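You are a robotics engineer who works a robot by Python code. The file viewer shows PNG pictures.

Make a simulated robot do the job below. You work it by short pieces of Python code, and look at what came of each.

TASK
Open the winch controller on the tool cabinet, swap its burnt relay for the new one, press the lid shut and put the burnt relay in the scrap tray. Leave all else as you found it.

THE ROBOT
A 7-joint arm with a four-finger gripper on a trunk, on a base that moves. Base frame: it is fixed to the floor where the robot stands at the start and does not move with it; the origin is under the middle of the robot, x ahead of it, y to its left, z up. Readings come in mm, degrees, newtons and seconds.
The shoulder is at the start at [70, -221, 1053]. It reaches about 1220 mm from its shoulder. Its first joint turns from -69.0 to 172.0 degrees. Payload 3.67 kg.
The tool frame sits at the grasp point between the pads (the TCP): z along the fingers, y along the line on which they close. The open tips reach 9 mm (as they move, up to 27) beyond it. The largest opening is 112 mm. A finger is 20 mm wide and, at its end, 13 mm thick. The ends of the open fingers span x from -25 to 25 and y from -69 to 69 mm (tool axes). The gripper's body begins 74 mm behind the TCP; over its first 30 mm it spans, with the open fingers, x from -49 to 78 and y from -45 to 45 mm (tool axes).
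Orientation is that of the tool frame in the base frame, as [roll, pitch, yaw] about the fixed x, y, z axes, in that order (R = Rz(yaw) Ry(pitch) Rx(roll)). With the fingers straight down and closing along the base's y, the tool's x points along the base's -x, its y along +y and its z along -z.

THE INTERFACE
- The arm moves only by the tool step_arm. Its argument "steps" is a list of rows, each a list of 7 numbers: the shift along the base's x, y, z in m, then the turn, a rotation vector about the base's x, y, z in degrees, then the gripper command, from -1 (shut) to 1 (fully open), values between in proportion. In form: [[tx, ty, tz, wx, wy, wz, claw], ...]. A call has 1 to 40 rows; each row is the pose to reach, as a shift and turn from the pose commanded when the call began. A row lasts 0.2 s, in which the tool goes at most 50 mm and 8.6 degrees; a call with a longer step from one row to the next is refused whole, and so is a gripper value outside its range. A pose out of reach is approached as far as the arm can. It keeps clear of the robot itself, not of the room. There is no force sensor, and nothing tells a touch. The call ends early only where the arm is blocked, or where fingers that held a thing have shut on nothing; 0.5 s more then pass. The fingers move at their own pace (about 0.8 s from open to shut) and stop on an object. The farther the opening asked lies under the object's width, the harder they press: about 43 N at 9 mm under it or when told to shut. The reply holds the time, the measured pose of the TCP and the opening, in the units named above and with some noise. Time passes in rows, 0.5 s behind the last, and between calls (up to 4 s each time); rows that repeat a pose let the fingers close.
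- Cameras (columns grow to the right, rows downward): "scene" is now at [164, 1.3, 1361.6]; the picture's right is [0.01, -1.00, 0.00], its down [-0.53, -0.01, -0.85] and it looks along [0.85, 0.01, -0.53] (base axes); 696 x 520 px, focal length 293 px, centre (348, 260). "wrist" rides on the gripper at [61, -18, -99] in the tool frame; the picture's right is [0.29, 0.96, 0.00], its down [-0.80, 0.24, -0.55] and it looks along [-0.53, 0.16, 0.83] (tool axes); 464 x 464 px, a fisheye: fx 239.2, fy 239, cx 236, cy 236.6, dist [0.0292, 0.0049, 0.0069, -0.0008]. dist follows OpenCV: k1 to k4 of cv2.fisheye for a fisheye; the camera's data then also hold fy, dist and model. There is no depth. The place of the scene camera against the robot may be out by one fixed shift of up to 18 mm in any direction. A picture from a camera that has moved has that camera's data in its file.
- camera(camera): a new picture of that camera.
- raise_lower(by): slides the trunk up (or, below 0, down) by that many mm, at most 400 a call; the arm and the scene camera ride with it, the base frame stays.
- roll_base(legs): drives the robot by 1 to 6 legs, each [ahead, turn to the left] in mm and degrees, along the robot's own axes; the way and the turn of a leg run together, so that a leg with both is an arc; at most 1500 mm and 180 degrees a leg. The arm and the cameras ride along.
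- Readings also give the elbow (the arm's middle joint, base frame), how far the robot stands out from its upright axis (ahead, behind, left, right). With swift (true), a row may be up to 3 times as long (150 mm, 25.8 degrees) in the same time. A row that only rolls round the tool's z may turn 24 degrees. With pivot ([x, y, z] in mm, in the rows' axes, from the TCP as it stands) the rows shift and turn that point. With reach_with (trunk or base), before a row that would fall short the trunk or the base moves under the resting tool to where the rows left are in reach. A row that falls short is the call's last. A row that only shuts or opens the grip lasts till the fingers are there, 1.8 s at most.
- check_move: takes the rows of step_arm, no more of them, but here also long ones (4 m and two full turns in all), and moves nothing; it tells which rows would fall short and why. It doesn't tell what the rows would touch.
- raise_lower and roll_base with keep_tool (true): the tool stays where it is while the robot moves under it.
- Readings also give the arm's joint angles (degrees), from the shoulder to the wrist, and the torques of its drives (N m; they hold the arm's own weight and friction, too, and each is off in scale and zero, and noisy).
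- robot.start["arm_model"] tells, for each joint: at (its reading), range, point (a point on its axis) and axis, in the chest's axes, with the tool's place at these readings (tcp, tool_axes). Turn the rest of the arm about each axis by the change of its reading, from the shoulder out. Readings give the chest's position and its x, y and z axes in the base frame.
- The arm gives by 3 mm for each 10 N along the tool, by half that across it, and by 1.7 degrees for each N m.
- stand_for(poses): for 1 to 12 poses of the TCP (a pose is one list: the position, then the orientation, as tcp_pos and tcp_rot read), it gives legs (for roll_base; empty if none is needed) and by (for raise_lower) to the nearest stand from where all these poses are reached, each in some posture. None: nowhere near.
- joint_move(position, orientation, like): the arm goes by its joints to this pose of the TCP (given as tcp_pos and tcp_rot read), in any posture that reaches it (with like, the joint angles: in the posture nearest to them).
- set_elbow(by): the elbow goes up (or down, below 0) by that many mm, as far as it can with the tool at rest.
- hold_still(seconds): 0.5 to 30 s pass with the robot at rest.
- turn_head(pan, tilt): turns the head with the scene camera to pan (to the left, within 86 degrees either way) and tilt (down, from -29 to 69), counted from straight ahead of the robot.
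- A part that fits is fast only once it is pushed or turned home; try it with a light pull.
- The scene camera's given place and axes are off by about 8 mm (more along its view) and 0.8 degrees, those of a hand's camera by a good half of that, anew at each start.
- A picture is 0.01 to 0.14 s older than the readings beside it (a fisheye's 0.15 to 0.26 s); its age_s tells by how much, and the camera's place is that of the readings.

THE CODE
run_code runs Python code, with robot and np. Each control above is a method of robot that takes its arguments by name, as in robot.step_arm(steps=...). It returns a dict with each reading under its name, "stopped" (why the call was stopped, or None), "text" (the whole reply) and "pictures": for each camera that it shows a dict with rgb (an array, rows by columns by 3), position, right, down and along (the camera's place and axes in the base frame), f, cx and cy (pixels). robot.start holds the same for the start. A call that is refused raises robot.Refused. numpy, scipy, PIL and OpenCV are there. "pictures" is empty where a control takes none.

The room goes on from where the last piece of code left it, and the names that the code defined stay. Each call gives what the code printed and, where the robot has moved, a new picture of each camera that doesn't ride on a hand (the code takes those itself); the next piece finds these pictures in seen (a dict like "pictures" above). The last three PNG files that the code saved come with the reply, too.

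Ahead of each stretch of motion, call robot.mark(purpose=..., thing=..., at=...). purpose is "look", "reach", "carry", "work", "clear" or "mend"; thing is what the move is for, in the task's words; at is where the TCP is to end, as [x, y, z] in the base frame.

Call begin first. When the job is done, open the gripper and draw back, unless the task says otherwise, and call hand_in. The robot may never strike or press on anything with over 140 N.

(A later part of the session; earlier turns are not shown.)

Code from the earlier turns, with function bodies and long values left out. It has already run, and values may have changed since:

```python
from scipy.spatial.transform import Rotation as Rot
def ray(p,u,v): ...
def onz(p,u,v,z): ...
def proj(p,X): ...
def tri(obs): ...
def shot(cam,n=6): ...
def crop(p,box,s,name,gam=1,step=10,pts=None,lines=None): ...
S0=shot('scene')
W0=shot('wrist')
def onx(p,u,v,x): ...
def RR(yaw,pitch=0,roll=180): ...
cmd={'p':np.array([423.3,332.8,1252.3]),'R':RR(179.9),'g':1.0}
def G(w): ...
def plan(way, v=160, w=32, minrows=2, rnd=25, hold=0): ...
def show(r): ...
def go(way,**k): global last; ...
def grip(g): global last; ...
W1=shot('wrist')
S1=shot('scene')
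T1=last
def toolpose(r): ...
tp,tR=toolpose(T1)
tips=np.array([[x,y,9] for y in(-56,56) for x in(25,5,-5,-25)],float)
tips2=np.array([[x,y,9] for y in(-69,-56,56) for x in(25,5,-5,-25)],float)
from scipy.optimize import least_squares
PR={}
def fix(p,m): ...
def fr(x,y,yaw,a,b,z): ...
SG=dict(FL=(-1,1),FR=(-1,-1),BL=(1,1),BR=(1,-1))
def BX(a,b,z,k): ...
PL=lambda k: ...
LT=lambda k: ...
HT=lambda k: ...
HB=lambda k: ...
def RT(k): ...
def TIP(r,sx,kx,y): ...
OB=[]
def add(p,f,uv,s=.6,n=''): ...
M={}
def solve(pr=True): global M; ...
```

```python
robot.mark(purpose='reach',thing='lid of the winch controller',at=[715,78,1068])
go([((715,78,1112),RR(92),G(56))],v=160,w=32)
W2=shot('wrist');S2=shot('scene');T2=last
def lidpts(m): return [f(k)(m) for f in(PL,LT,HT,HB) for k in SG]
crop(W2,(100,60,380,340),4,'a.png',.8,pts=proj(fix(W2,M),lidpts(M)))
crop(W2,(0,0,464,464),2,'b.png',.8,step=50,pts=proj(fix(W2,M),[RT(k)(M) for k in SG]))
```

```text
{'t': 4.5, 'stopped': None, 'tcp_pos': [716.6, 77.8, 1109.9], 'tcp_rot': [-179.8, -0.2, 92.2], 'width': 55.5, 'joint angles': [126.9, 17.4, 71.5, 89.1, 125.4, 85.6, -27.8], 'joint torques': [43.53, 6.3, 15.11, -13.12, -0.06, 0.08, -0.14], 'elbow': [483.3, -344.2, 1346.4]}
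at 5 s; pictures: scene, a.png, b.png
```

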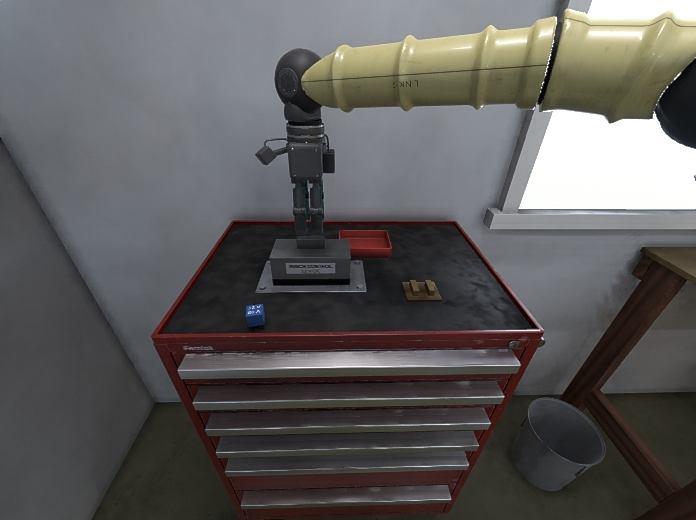

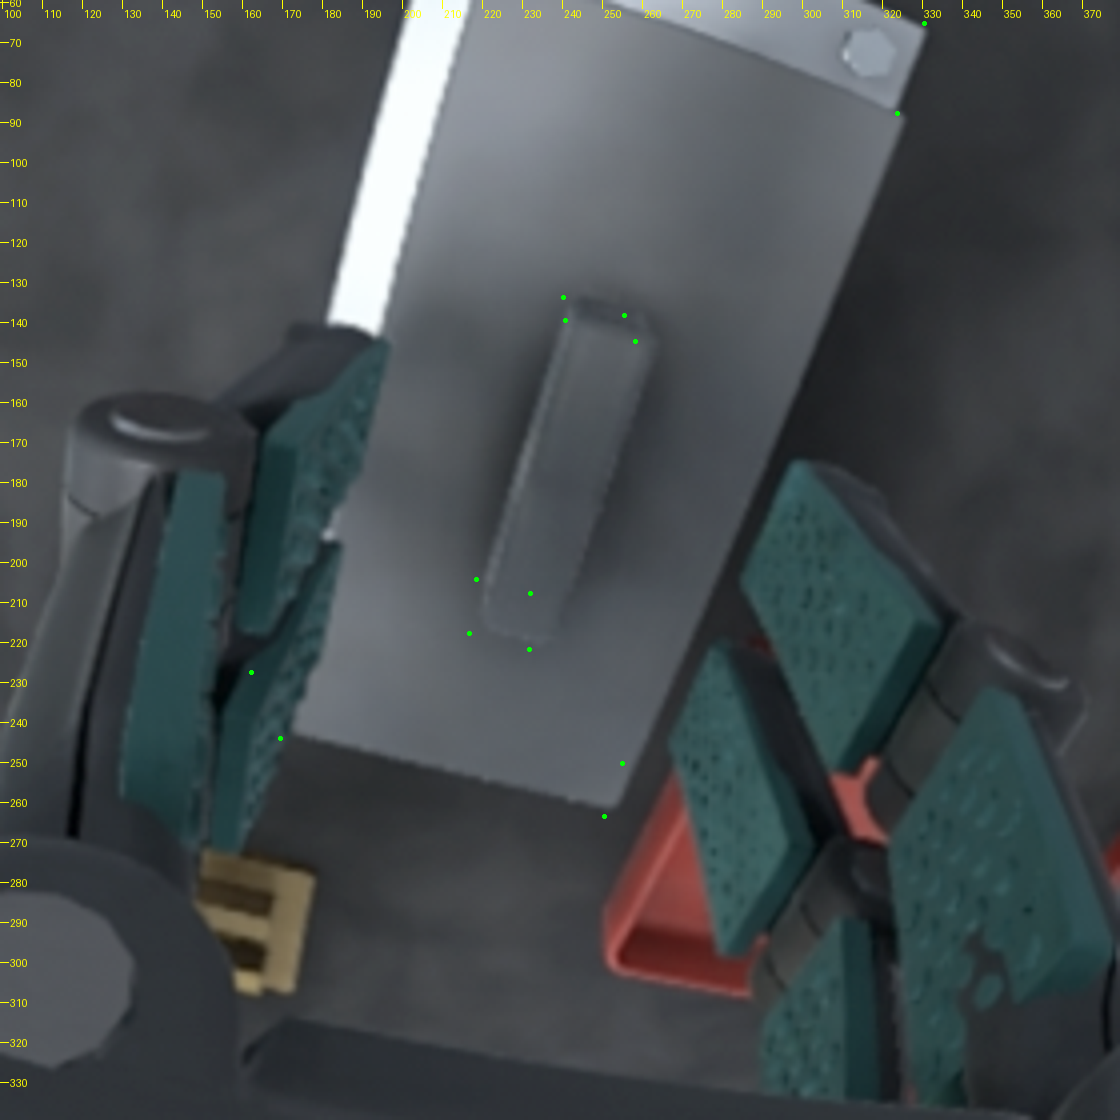

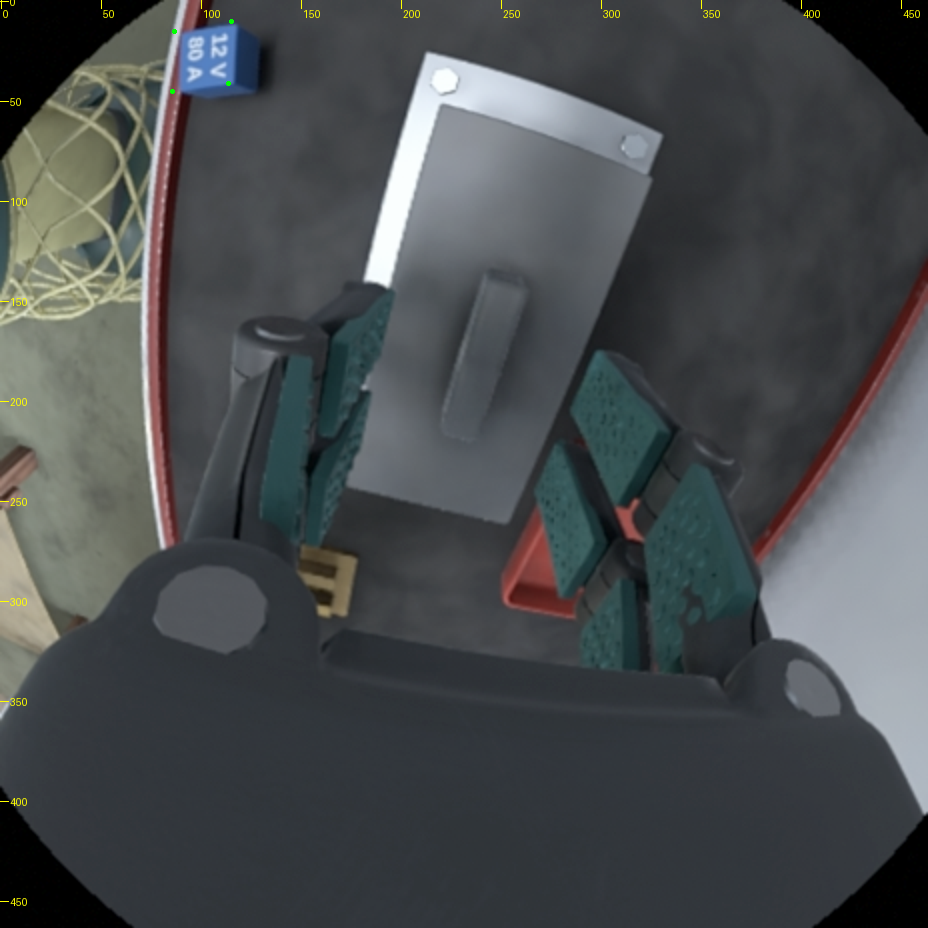

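```python
crop(W2,(195,15,345,155),8,'a.png',.8)
crop(W2,(80,0,140,60),14,'b.png',.8)
crop(W2,(140,190,290,315),8,'c.png',.8)
print([robot.camera(camera='wrist').get('tcp_pos') for _ in range(4)])
print([robot.camera(camera='wrist')['pictures']['wrist']['position'] for _ in range(4)])
```

```text
[None, None, None, None]
[array([ 695.7,  136.9, 1211.7]), array([ 695.7,  136.9, 1211.7]), array([ 695.7,  136.9, 1211.7]), array([ 695.7,  136.9, 1211.7])]
at 5 s; pictures: a.png, b.png, c.png
```

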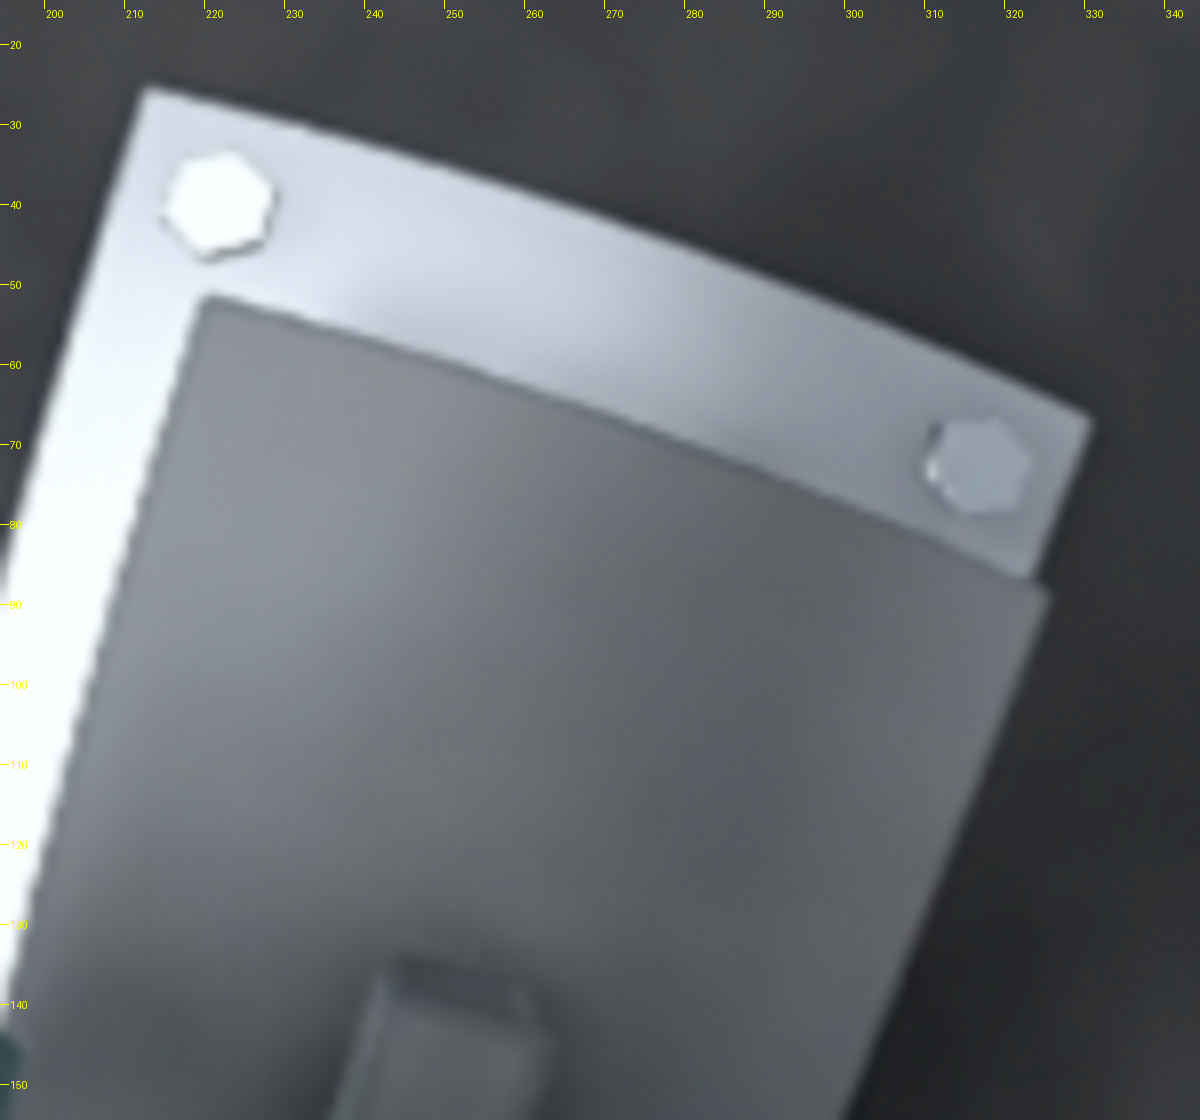

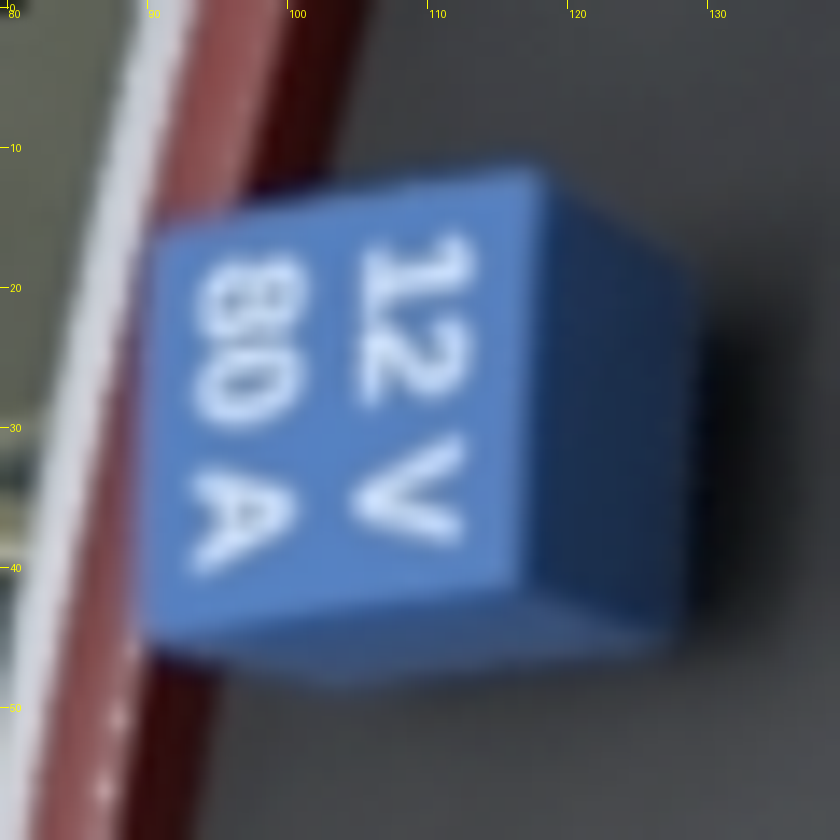

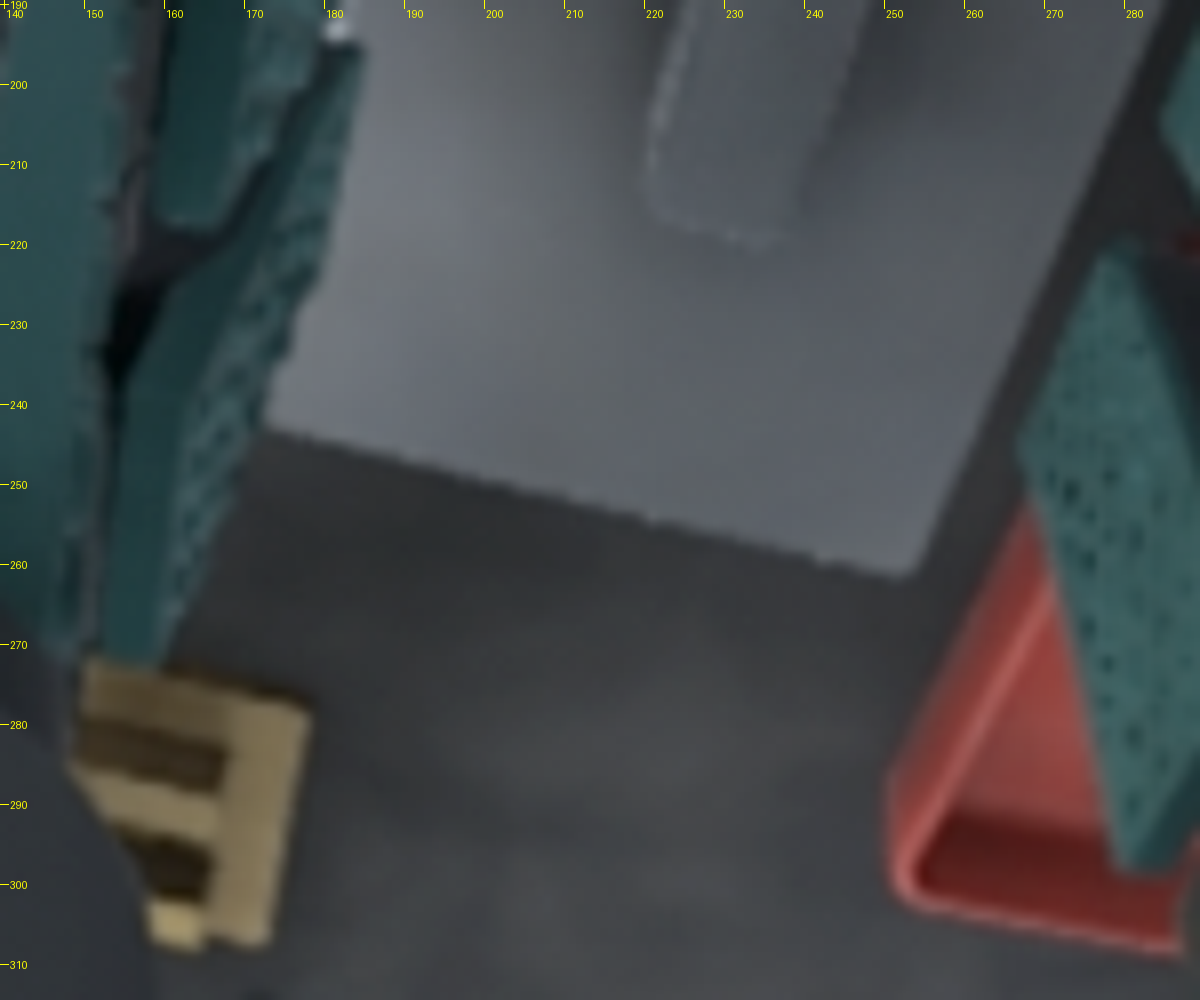

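```python
for W,T in((W0,robot.start),(W1,T1),(W2,T2)):
    tp,tR=toolpose(T);print(tR.inv().apply(W['position']-tp),[tR.inv().apply(W[k]).round(4).tolist() for k in('right','along')])
_fix0=fix
def fix(p,m):
    q=_fix0(p,m);n=p.get('id')
    if n and f'{n}t0' in m:
        q['position']=q['position']+np.array([m[f'{n}t{i}'] for i in range(3)])
        R_=Rot.from_rotvec([m[f'{n}r{i}'] for i in range(3)],degrees=True)
        for k in('right','down','along'):q[k]=R_.apply(q[k])
    return q
def reg(p,n):
    p['id']='_'+n
    for i in range(3):PR[f'_{n}t{i}']=(0,.5);PR[f'_{n}r{i}']=(0,.1)
reg(W0,'W0');reg(W1,'W1');reg(W2,'W2')
PR['rzb']=(970,30)
def RB(k): return lambda m: fr(m['rx'],m['ry'],m['ryaw'],SG[k][0]*m['rh'],SG[k][1]*m['rh'],m['rzb'])
for f,uv in [(PL('FL'),(212.5,25)),(PL('BL'),(331.3,66.7)),(LT('FL'),(219.6,50.8)),(LT('BL'),(326,88.3)),(LT('BR'),(253.3,262)),(RT('FL'),(90,16)),(RT('BL'),(118.4,11.2)),(RT('BR'),(116.7,41.3)),(RT('FR'),(89.2,45.3)),(RB('BR'),(128,45.8)),(RB('BL'),(129.6,19)),(RB('FR'),(103,49))]:add(W2,f,uv,n='W2')
for f,uv in [(HT('FL'),(242.5,138.5)),(HT('BL'),(263,144)),(HT('FR'),(219.5,217)),(HT('BR'),(236.5,221))]:add(W2,f,uv,1.5,'W2h')
add(S0,RB('FL'),(248,326.5),n='S0');add(S0,RB('FR'),(264.6,324),n='S0')
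def solve(pr=True):
    global M
    ks=list(PR)
    def res(x):
        m=dict(zip(ks,x));cache={};out=[(m[k]-PR[k][0])/PR[k][1] for k in ks]
        for p,f,uv,s,n in OB:
            if id(p) not in cache:cache[id(p)]=fix(p,m)
            out+=list((proj(cache[id(p)],f(m))[0]-uv)/s)
        return np.array(out)
    r=least_squares(res,[M.get(k,PR[k][0]) for k in ks],loss='soft_l1',f_scale=2,max_nfev=25)
    M=dict(zip(ks,r.x));sd=np.sqrt(np.diag(np.linalg.inv(r.jac.T@r.jac)))
    if pr:
        print(', '.join(f'{k}={M[k]:.1f}±{e:.1f}' for k,e in zip(ks,sd) if k[0]!='_'))
        e=r.fun[len(ks):].reshape(-1,2)
        print('rms',e.std().round(2),[(i,OB[i][4],(e[i]*OB[i][3]).round(1).tolist()) for i in range(len(OB)) if abs(e[i]).max()>2])
solve()
```

```text
[ 61.1 -19.4 -98.8] [[0.2908, 0.9568, -0.0019], [-0.53, 0.1627, 0.8322]]
[ 59.  -17.6 -99.2] [[0.2899, 0.957, -0.0004], [-0.5325, 0.1616, 0.8309]]
[  60.2  -19.  -101.5] [[0.2908, 0.9568, 0.002], [-0.5308, 0.1596, 0.8323]]
wt0=-1.3±0.6, wr0=-0.4±0.2, st0=-0.2±3.0, sr0=-1.2±0.3, wt1=2.5±1.2, wr1=0.4±0.2, st1=-0.3±3.4, sr1=0.8±0.3, wt2=3.9±1.7, wr2=0.2±0.2, st2=18.2±3.4, sr2=-0.8±0.2, bx=717.8±0.9, by=77.8±0.9, byaw=2.2±0.2, zp=961.8±2.7, pa=60.4±0.5, pb=115.9±0.8, la=39.1±0.4, lb=81.7±0.6, zl=1033.5±2.3, ha=6.2±0.3, hb=29.6±0.4, zh=1056.1±2.3, rx=564.5±0.7, ry=163.2±0.6, ryaw=13.3±0.6, rz=994.9±2.4, rh=14.0±0.1, tz=8.2±1.8, tx=24.8±0.3, ti=4.9±0.3, rzb=968.8±2.6
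rms 0.51 []
at 5 s; pictures: none, as the robot has not moved
```

```python
robot.mark(purpose='reach',thing='lid of the winch controller',at=[717.5,78,1065])
go([((717.3,78.3,1065),RR(92.2),G(34))],v=80)
grip(-1)
W3=shot('wrist');S3=shot('scene');T3=last
def tcam(W):
    A=np.array([W['right'],W['down'],W['along']]).T
    r_=np.array([.2905,.9569,0]);a_=np.array([-.5311,.1613,.8318]);B=np.array([r_,np.cross(a_,r_),a_]).T
    R_=Rot.from_matrix(A@B.T);return W['position']-R_.apply([60.6,-18.4,-99.2]),R_
def ptc(W):
    a,b=tcam(W);print('tool by cam',a,b.as_euler('xyz',degrees=True).round(2).tolist(),'cmd',cmd['p'])
ptc(W3)
crop(W3,(0,0,464,464),2,'a.png',.8,step=50,pts=proj(fix(W3,M),lidpts(M)))
crop(S3,(245,190,375,300),8,'b.png',.7)
```

```text
{'t': 5.8, 'stopped': None, 'tcp_pos': [717.5, 77.9, 1065.0], 'tcp_rot': [-179.8, -0.1, 92.2], 'width': 34.4, 'joint angles': [124.7, 17.5, 69.9, 91.4, 123.2, 82.2, -26.6], 'joint torques': [43.4, 6.84, 15.02, -11.64, -0.1, 0.12, -0.11], 'elbow': [496.2, -343.3, 1332.5]}
{'t': 6.5, 'stopped': None, 'tcp_pos': [717.3, 78.1, 1064.0], 'tcp_rot': [-179.7, -0.1, 92.2], 'width': 13.7, 'joint angles': [124.6, 17.6, 69.9, 91.5, 123.2, 82.2, -26.6], 'joint torques': [45.28, 5.66, 15.11, -14.4, -0.61, 0.14, -0.1], 'elbow': [494.0, -345.3, 1330.5]}
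tool by cam [ 717.6   78.6 1062.4] [-179.79, -0.24, 92.1] cmd [ 717.3   78.3 1065. ]
at 7 s; pictures: scene, a.png, b.png
```

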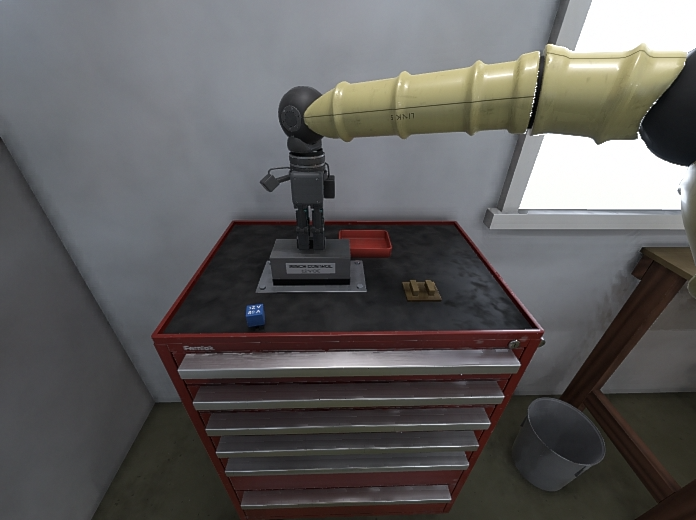

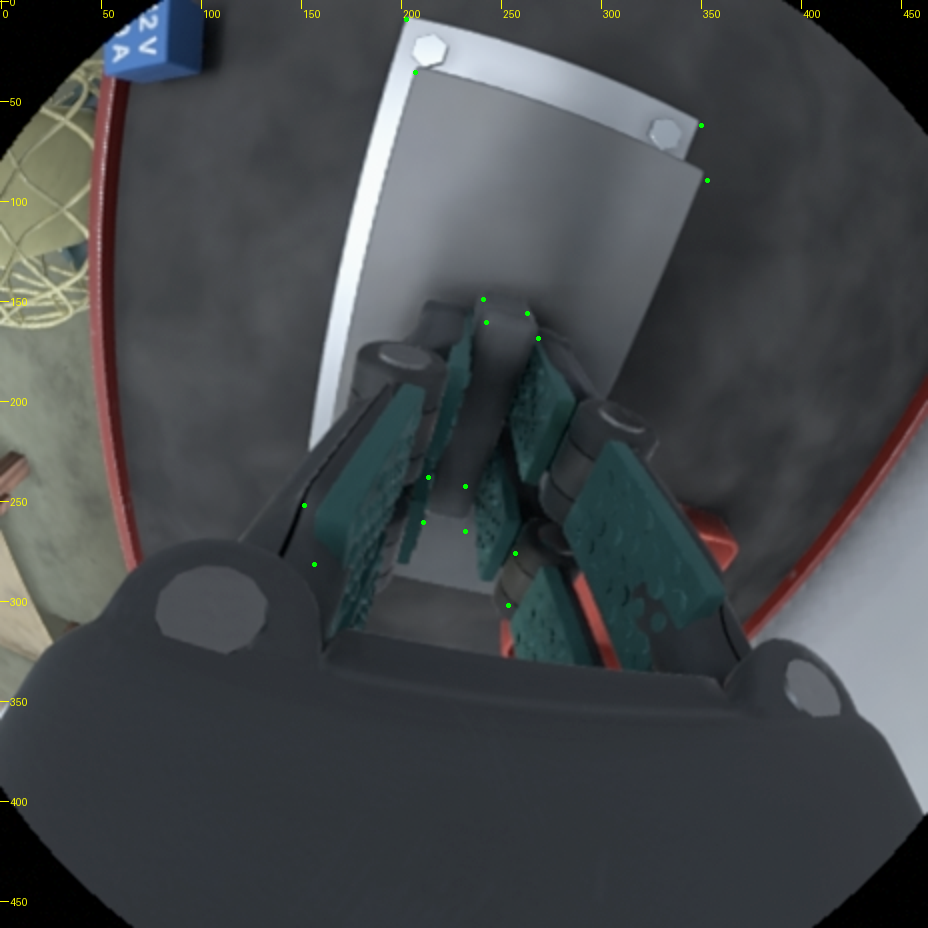

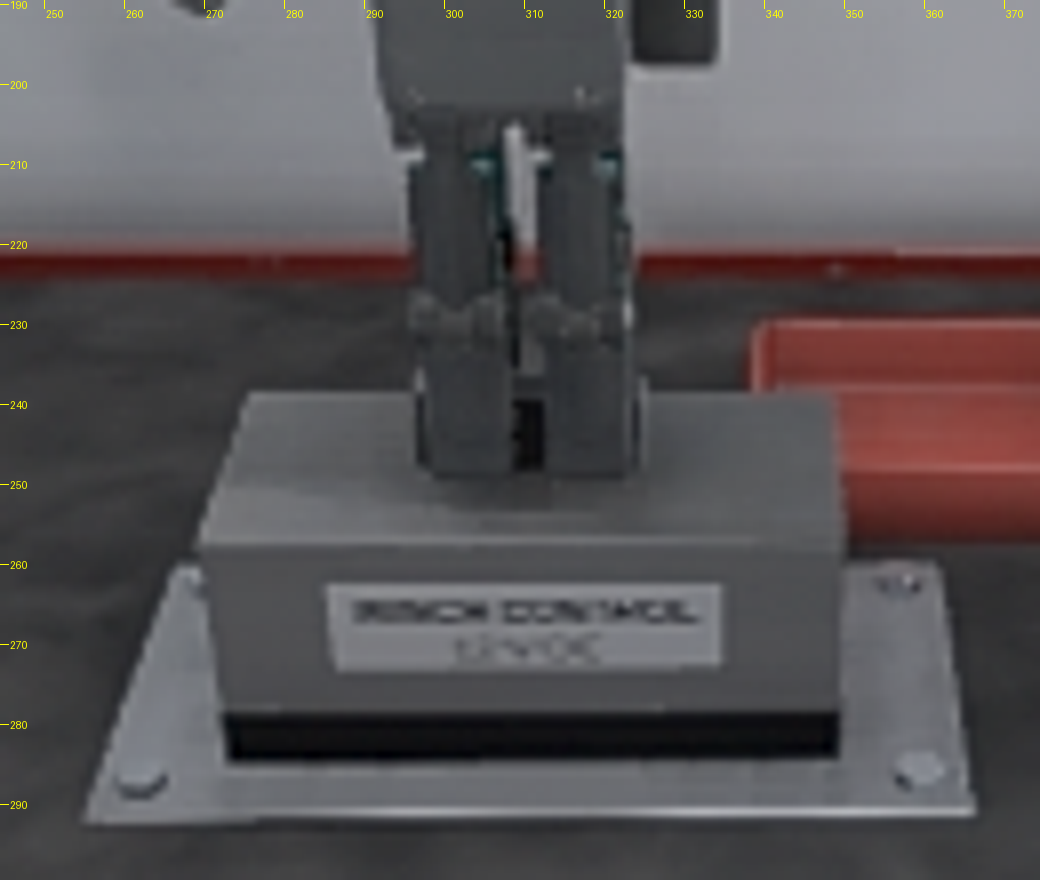

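```python
_r=np.array([.2905,.9569,0]);_r/=np.linalg.norm(_r);_a=np.array([-.5311,.1613,.8318]);_a-=_r*(_a@_r);_a/=np.linalg.norm(_a);MB=np.array([_r,np.cross(_a,_r),_a]).T;MT=np.array([60.8,-18.3,-99.1])
def fuse(W,T,cp,cR,wc=1.5):
    a,b=tcam(W);tp,tR=toolpose(T)
    p_=(a+tp+wc*np.array(cp))/(2+wc);R_=Rot.concatenate([b,tR,cR]).mean([1,1,.3 if wc else 0])
    W['position']=p_+R_.apply(MT);W['right'],W['down'],W['along']=(R_.as_matrix()@MB).T;W['tp']=p_;W['tR']=R_
fuse(W0,robot.start,[422.8,333,1252],RR(180));fuse(W1,T1,[610,162,1175],RR(118));fuse(W2,T2,[715,78,1112],RR(92));fuse(W3,T3,cmd['p'],cmd['R']);reg(W3,'W3')
def wshot(n=None,wc=1.5):
    W=shot('wrist');ptc(W);fuse(W,last,cmd['p'],cmd['R'],wc)
    if n:reg(W,n)
    return W
# tips in the wrist picture: free of arm pose
WT=dict(W1);WT.pop('id');WT['position']=MT;WT['right'],WT['down'],WT['along']=MB.T
OB=[o for o in OB if o[4]!='tipW']
for a,uv in [((1,'tx',56),(352,201.7)),((1,'ti',56),(335,232)),((-1,'ti',56),(327,245.8)),((-1,'tx',56),(311.2,271.3)),((1,'tx',-56),(132.7,139.3))]:add(WT,(lambda a:lambda m:np.array([a[0]*m[a[1]],a[2],m['tz']]))(a),uv,1,'tipW')
PR['tz2']=(23,4)
for a,uv in [((1,'tx',27.9),(297.5,174.3)),((1,'ti',27.9),(284.3,204.5)),((-1,'ti',27.9),(278,219.5)),((-1,'tx',27.9),(266.3,245.5)),((1,'tx',-27.9),(197,144)),((-1,'ti',-27.9),(185,195))]:add(WT,(lambda a:lambda m:np.array([a[0]*m[a[1]],a[2],m['tz2']]))(a),uv,1,'tipW2')
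for f,uv in [(PL('FL'),(202,7.5)),(PL('BL'),(348.7,59.3)),(LT('FL'),(207.5,32.3)),(LT('BL'),(351.2,85))]:add(W3,f,uv,.8,'W3')
solve()
Sf=fix(S0,M);zm=M['zp']-3
for n,(u,v,z) in dict(wFL=(407,299.5,zm+3),wBL=(401.3,281.3,zm+3),wBR=(434,281.3,zm+3),trayFRb=(389,256.5,zm),trayFR=(391,248.3,zm+26),trayBR=(387,229.5,zm+26),trayBL=(339,229.5,zm+26),cFL=(152,335,zm+15),cFR=(544,331,zm+15),cBL=(233,221,zm+15),cBR=(456,221,zm+15)).items():print(n,onz(Sf,u,v,z))
xf=LT('FL')(M)[0];print(onx(Sf,272.5,278.5,xf),onx(Sf,273,284.5,xf))
```

```text
wt0=-0.6±0.4, wr0=-0.3±0.2, st0=-0.5±3.0, sr0=-1.3±0.3, wt1=4.4±1.1, wr1=0.3±0.2, st1=-1.1±3.3, sr1=0.8±0.3, wt2=4.8±1.5, wr2=0.3±0.2, st2=18.0±3.1, sr2=-0.8±0.2, bx=718.2±0.6, by=77.7±0.7, byaw=2.1±0.2, zp=961.0±2.3, pa=60.5±0.4, pb=116.1±0.7, la=39.1±0.3, lb=81.6±0.5, zl=1032.9±2.1, ha=6.1±0.3, hb=29.6±0.3, zh=1055.7±2.1, rx=565.0±0.7, ry=163.4±0.6, ryaw=13.2±0.6, rz=994.3±2.2, rh=14.0±0.1, tz=8.0±1.7, tx=24.8±0.3, ti=5.0±0.2, rzb=968.2±2.3, tz2=24.3±1.8
rms 0.48 []
wFL [ 636.5 -122.8  961. ]
wBL [ 697.5 -120.   961. ]
wBR [ 699.8 -193.   961. ]
trayFRb [ 803.8 -104.8  958. ]
trayFR [ 800.6 -106.9  984. ]
trayBR [ 901.3 -107.6  984. ]
trayBL [895.6  24.3 984. ]
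cFL [519.8 325.4 973. ]
cFR [ 545.1 -347.7  973. ]
cBL [957.4 336.4 973. ]
cBR [ 988.1 -326.6  973. ]
[676.2 157.9 978. ] [676.2 158.8 961.9]
at 7 s; pictures: none, as the robot has not moved
```

```python
LIDP=cmd['p'].copy();LIDR=cmd['R']
robot.mark(purpose='work',thing='lid of the winch controller',at=[717.3,78.3,1145])
go([((717.3,78.3,1145),None,None)],v=55)
W4=wshot();S4=shot('scene');T4=last
crop(W4,(0,0,464,464),2,'a.png',.8,step=50)
crop(S4,(245,180,375,300),9,'b.png',.7)
```

```text
{'t': 9.0, 'stopped': None, 'tcp_pos': [717.7, 77.5, 1144.2], 'tcp_rot': [-179.8, -0.2, 92.2], 'width': 13.7, 'joint angles': [128.1, 16.8, 72.6, 86.5, 126.6, 88.3, -29.0], 'joint torques': [42.93, 5.88, 15.1, -13.56, 0.04, 0.15, -0.28], 'elbow': [477.9, -339.1, 1356.7]}
tool by cam [ 719.2   77.6 1143.7] [-179.79, -0.21, 92.21] cmd [ 717.3   78.3 1145. ]
at 9 s; pictures: scene, a.png, b.png
```

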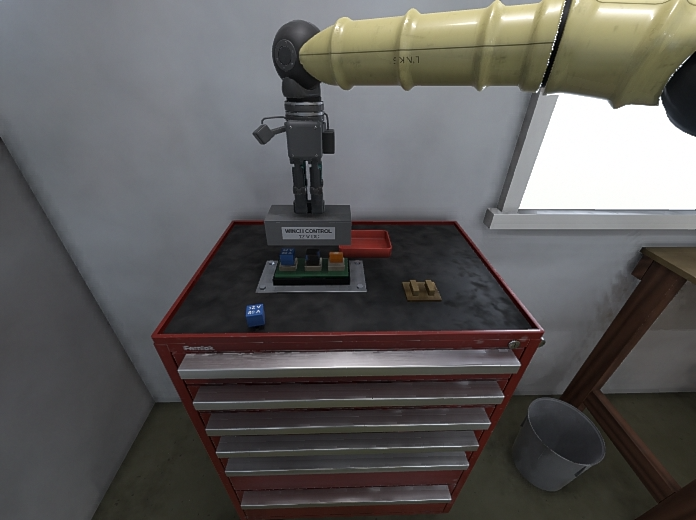

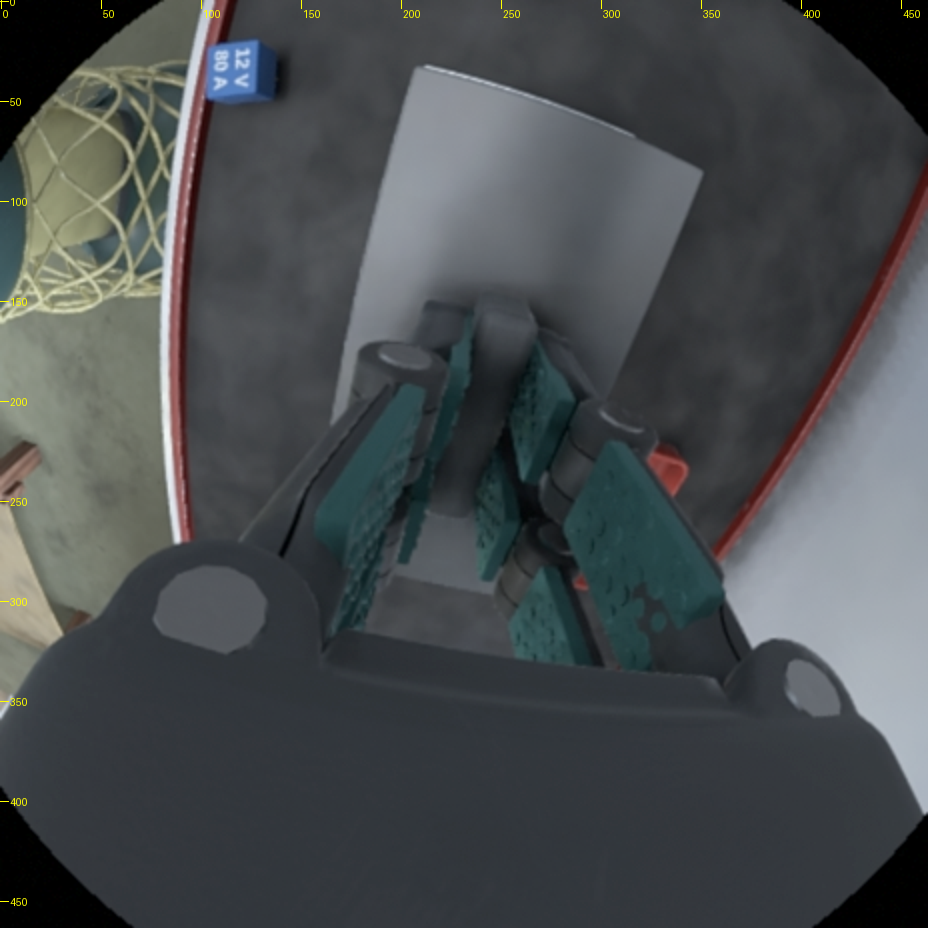

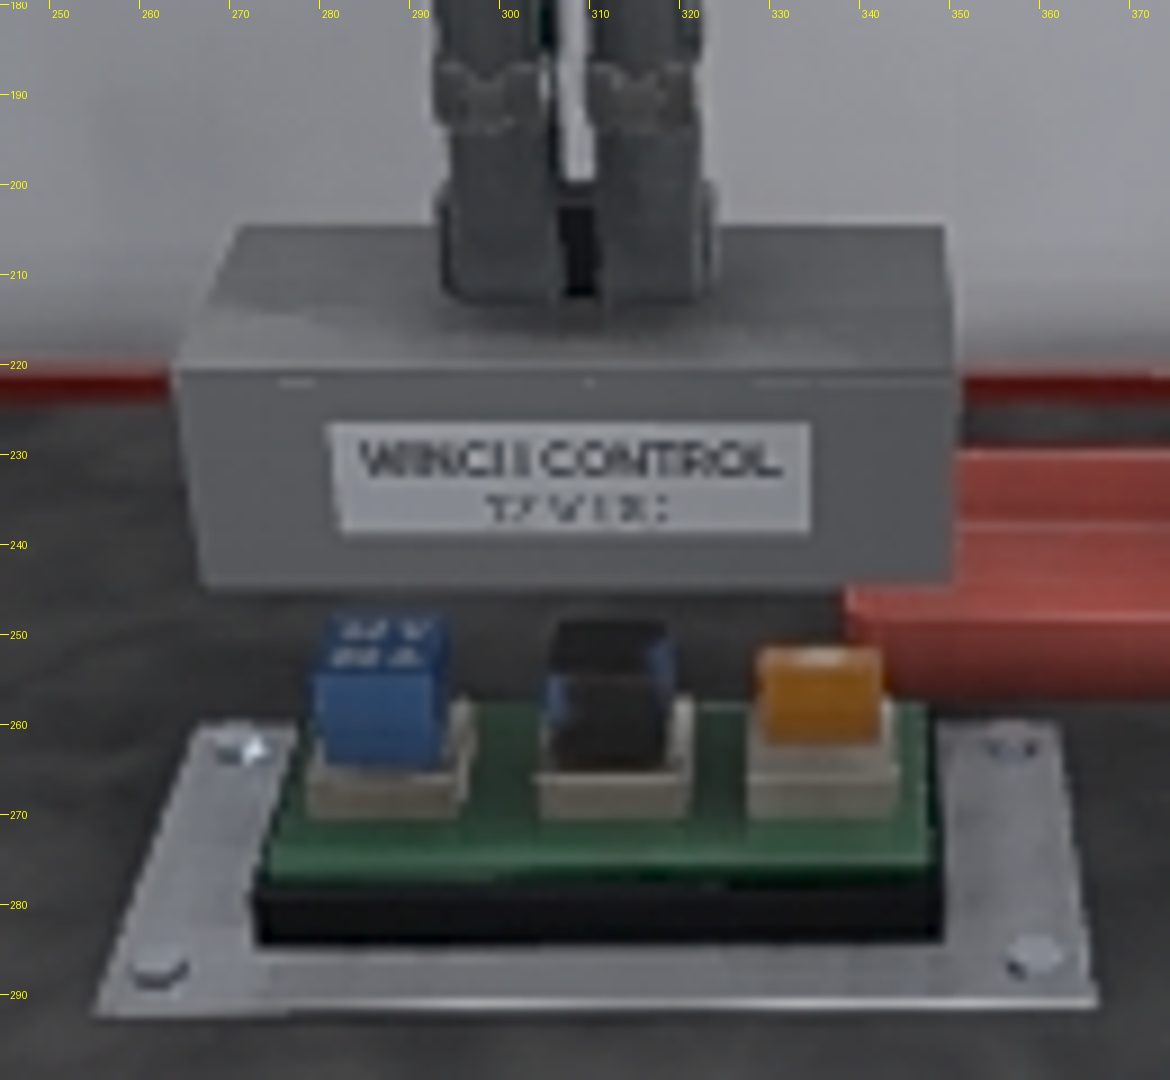

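```python
Sf=fix(S4,M);print(onx(Sf,307,220.2,679),onx(Sf,307,244.8,679))
robot.mark(purpose='carry',thing='lid of the winch controller',at=[790,-222,1045])
go([((790,-222,1138),None,None),((790,-222,1045.5),None,None)],v=140,rnd=40)
W5=wshot();S5=shot('scene');T5=last
crop(W5,(0,0,464,464),2,'a.png',.8,step=50)
crop(S5,(370,190,500,290),9,'b.png',.7)
crop(S5,(265,235,360,295),12,'c.png',.7)
```

```text
[ 679.    77.1 1114.4] [ 679.    80.2 1061.2]
{'t': 13.4, 'stopped': None, 'tcp_pos': [788.8, -221.4, 1046.6], 'tcp_rot': [-179.8, -0.2, 92.2], 'width': 13.7, 'joint angles': [123.9, 40.7, 64.3, 91.6, 115.2, 87.6, -47.8], 'joint torques': [43.47, -5.01, 17.59, -10.16, -0.07, 0.19, -0.17], 'elbow': [423.8, -538.4, 1276.5]}
tool by cam [ 790.5 -222.6 1045.6] [-179.83, -0.21, 92.24] cmd [ 790.  -222.  1045.5]
at 13 s; pictures: scene, a.png, b.png, c.png
```

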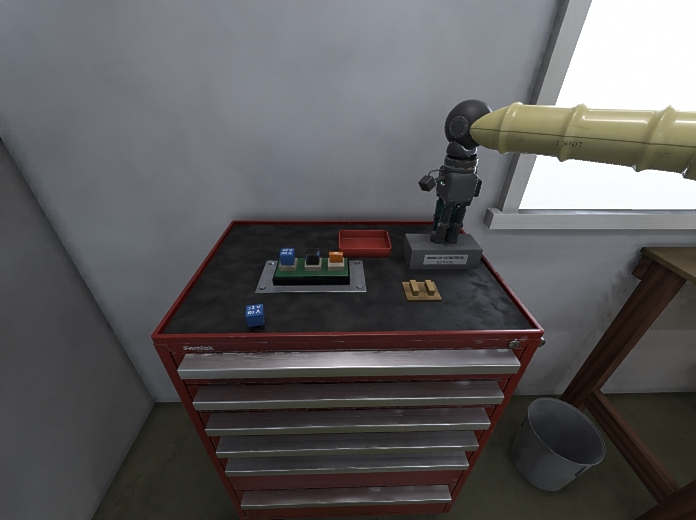

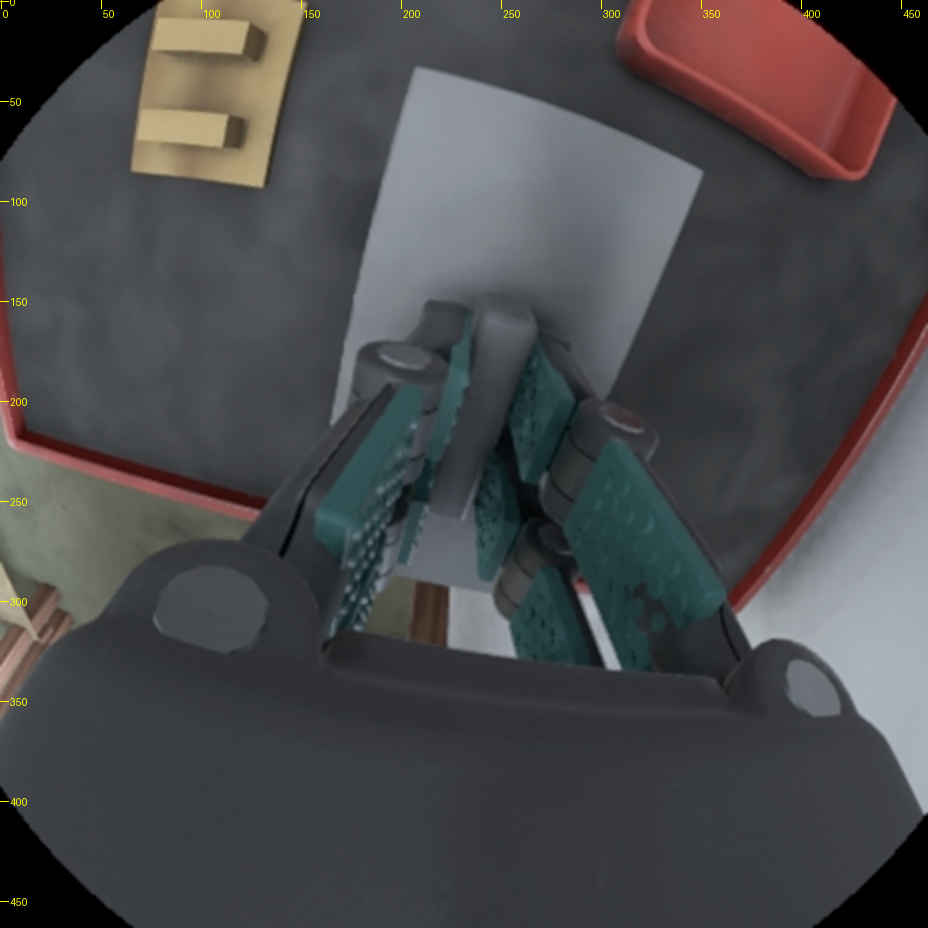

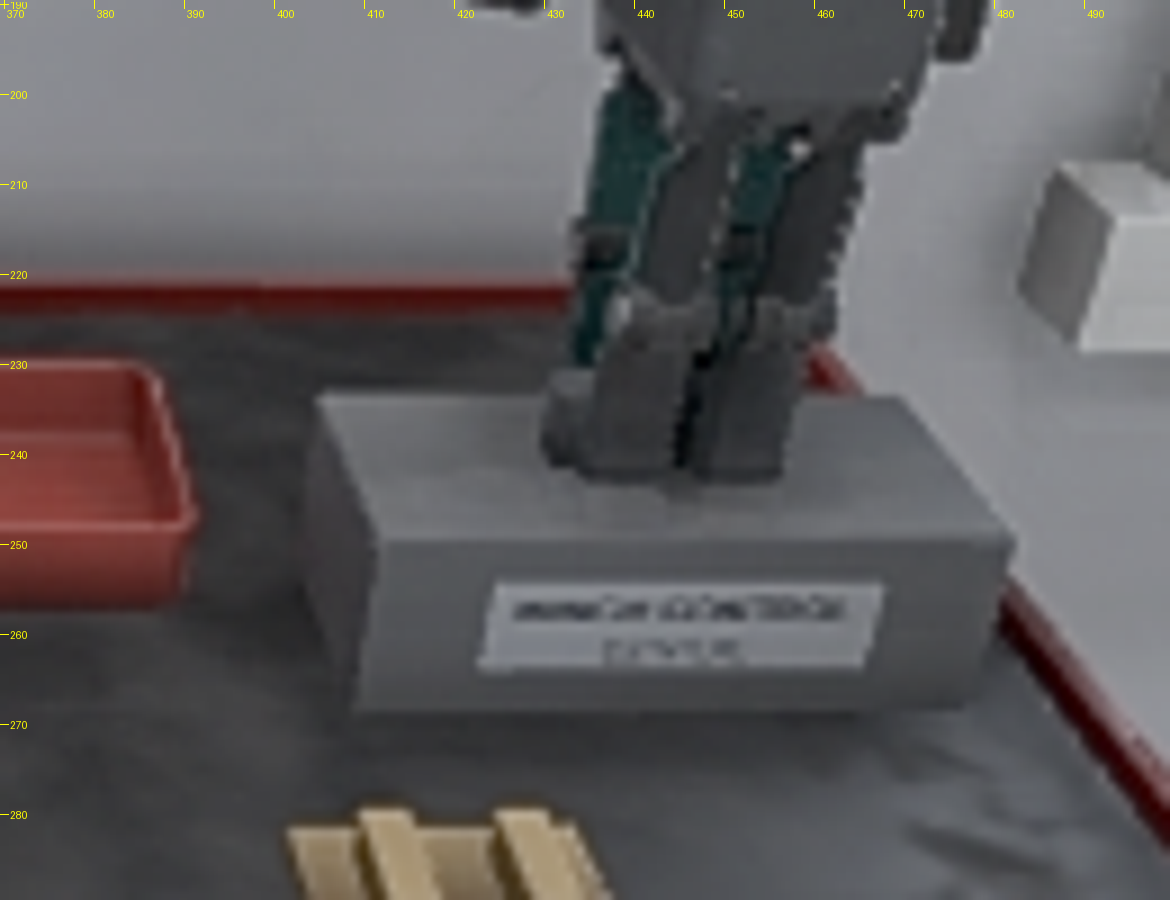

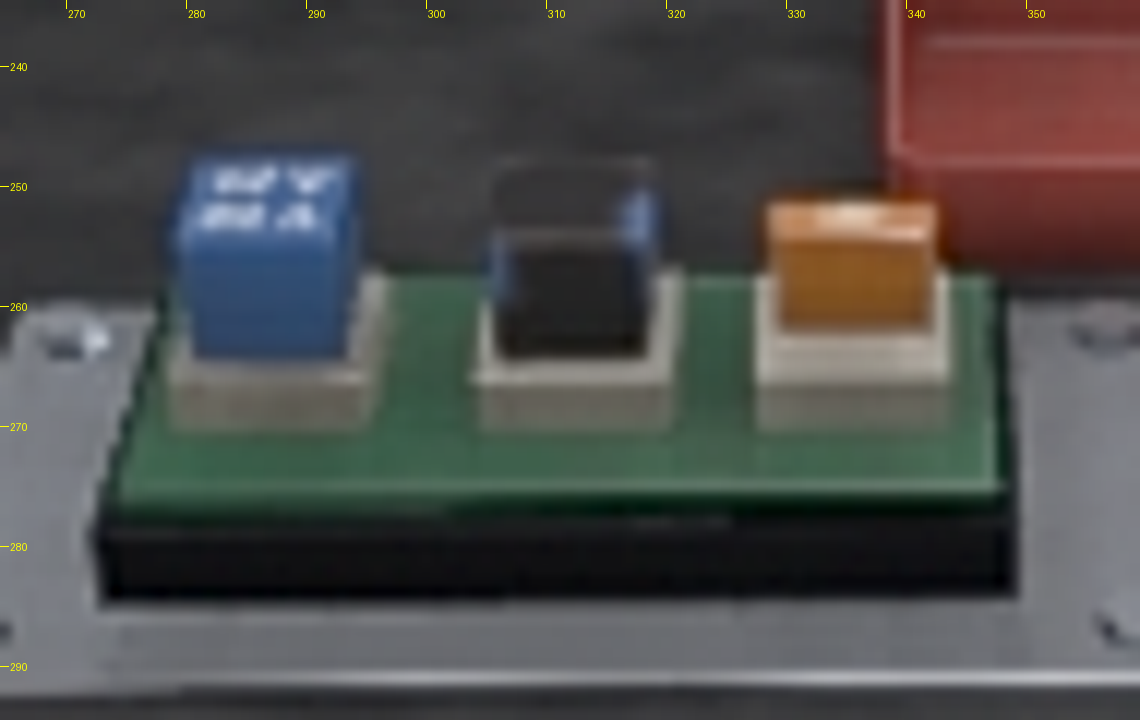

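```python
robot.mark(purpose='carry',thing='lid of the winch controller',at=[790,-222,1042])
go([((790,-222,1042),None,None)],v=20)
W6=wshot();S6=shot('scene');T6=last
crop(S6,(370,190,500,290),9,'b.png',.7)
```

```text
{'t': 14.2, 'stopped': None, 'tcp_pos': [788.9, -220.9, 1042.8], 'tcp_rot': [-179.8, -0.2, 92.2], 'width': 13.7, 'joint angles': [123.8, 40.7, 64.3, 91.7, 115.1, 87.3, -47.7], 'joint torques': [43.39, -6.42, 16.99, -11.07, 0.0, 0.11, -0.22], 'elbow': [425.3, -537.6, 1270.6]}
tool by cam [ 789.2 -222.  1042.3] [-179.79, -0.28, 92.19] cmd [ 790. -222. 1042.]
at 14 s; pictures: scene, b.png
```

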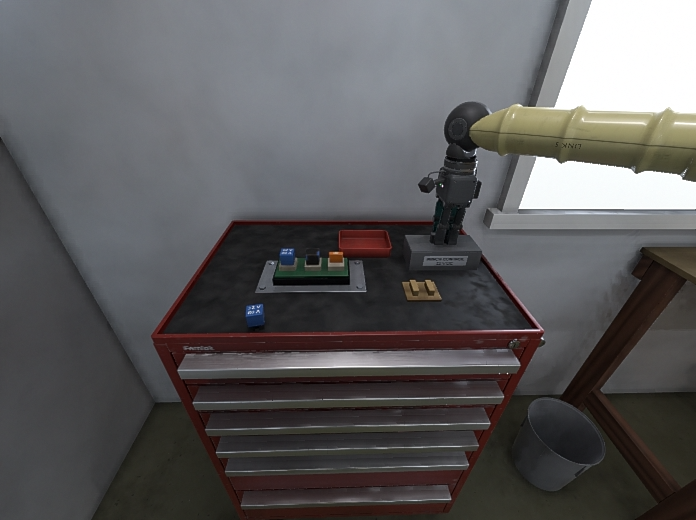

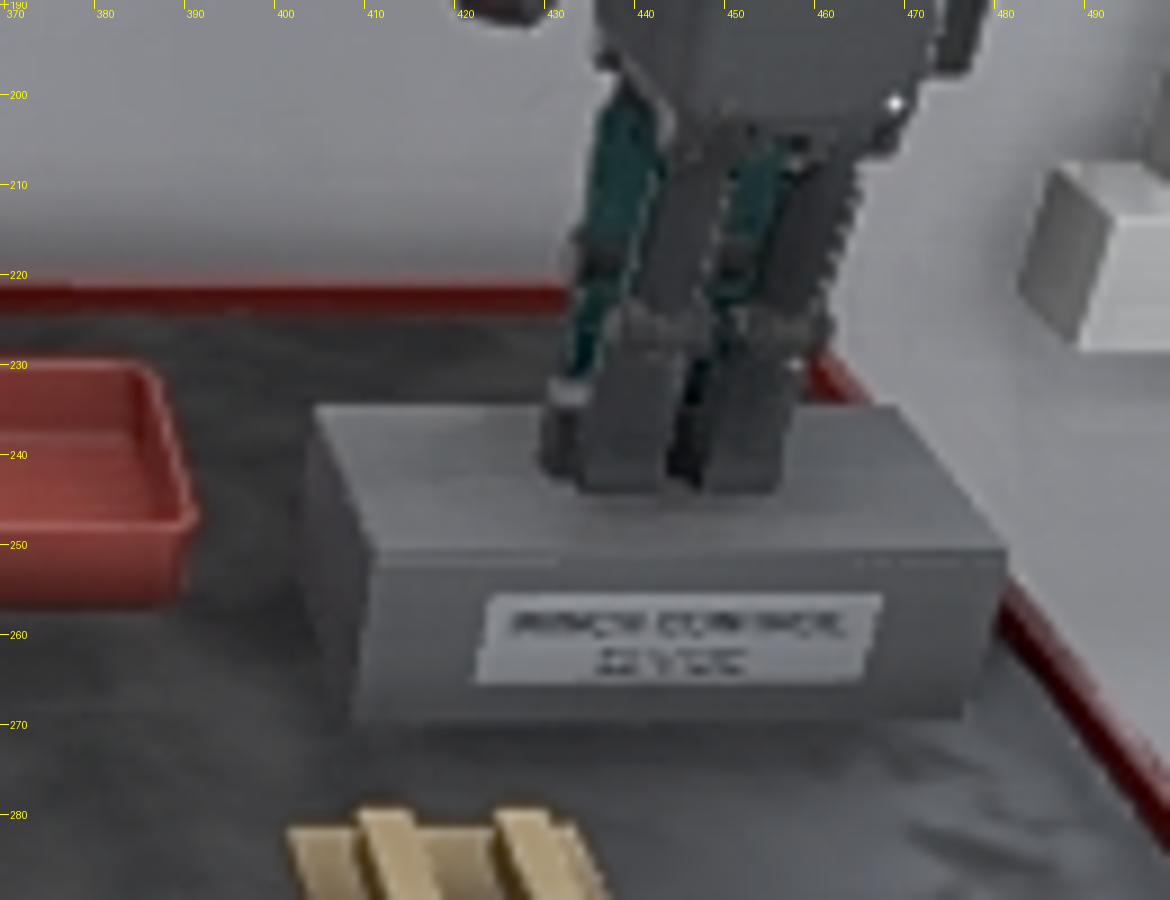

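```python
reg(W5,'W5');reg(W4,'W4')
PR.update(ox=(668,30),oy=(-158,30),oyaw=(2,5),oa=(31,10),ob=(36,10),oz=(960,30))
def OS(k): return lambda m: fr(m['ox'],m['oy'],m['oyaw'],SG[k][0]*m['oa'],SG[k][1]*m['ob'],m['oz'])
for p_,k,uv in [(W5,'BR',(131.5,93)),(W5,'FR',(64.5,85)),(W2,'BL',(178.3,278.3)),(W2,'BR',(173,307.5)),(S0,'FL',(407,299.5)),(S0,'FR',(441.8,299.3)),(S0,'BL',(401.3,281.3)),(S0,'BR',(434,281.3)),(W0,'FL',(15.5,189.5)),(W0,'BL',(19,212.5))]:add(p_,OS(k),uv,.7,'stand')
def held(f,W): return lambda m: W['tp']+W['tR'].apply(W3['tR'].inv().apply(f(m)-W3['tp']))
for S,W,L in [(S4,W4,dict(FL=(263.3,220.3),FR=(351.4,220.2),BL=(271,204.6),BR=(349.4,204.5))),(S5,W5,dict(FL=(411.5,249.5),FR=(482.3,249.3),BL=(404.5,233.4),BR=(469.5,233.4))),(S6,W6,dict(FL=(411,250.6),FR=(481.5,250.5),BL=(404.4,234.5),BR=(469,234.5)))]:
    for k,uv in L.items():add(S,held(LT(k),W),uv,.6,'held')
for k,uv in dict(FL=(103.7,23),BL=(128.7,19.5),BR=(126.5,46.3),FR=(102.5,49.3)).items():add(W4,RT(k),uv,1,'W4')
solve()
print(S0['position'],S6['position'])
```

```text
wt0=-0.6±0.4, wr0=-0.3±0.1, st0=-1.4±2.3, sr0=-0.9±0.2, wt1=4.5±1.0, wr1=0.3±0.1, st1=1.2±2.9, sr1=0.8±0.2, wt2=4.7±1.5, wr2=0.3±0.1, st2=21.5±1.6, sr2=-0.8±0.1, bx=717.8±0.5, by=78.3±0.5, byaw=2.2±0.2, zp=962.9±2.0, pa=60.1±0.4, pb=115.3±0.4, la=38.8±0.2, lb=81.2±0.3, zl=1034.0±1.9, ha=6.1±0.3, hb=29.4±0.3, zh=1056.9±1.9, rx=565.3±0.6, ry=163.2±0.5, ryaw=13.2±0.5, rz=995.9±1.9, rh=13.9±0.1, tz=8.0±1.7, tx=24.8±0.3, ti=5.0±0.2, rzb=969.9±2.0, tz2=24.3±1.8, ox=665.9±0.7, oy=-153.5±0.7, oyaw=2.2±0.5, oa=30.4±0.4, ob=35.1±0.5, oz=964.8±2.0
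rms 0.5 [(19, 'W1', [-0.1, -1.2])]
[ 164.     1.3 1361.6] [ 164.2    0.6 1362.2]
at 14 s; pictures: none, as the robot has not moved
```

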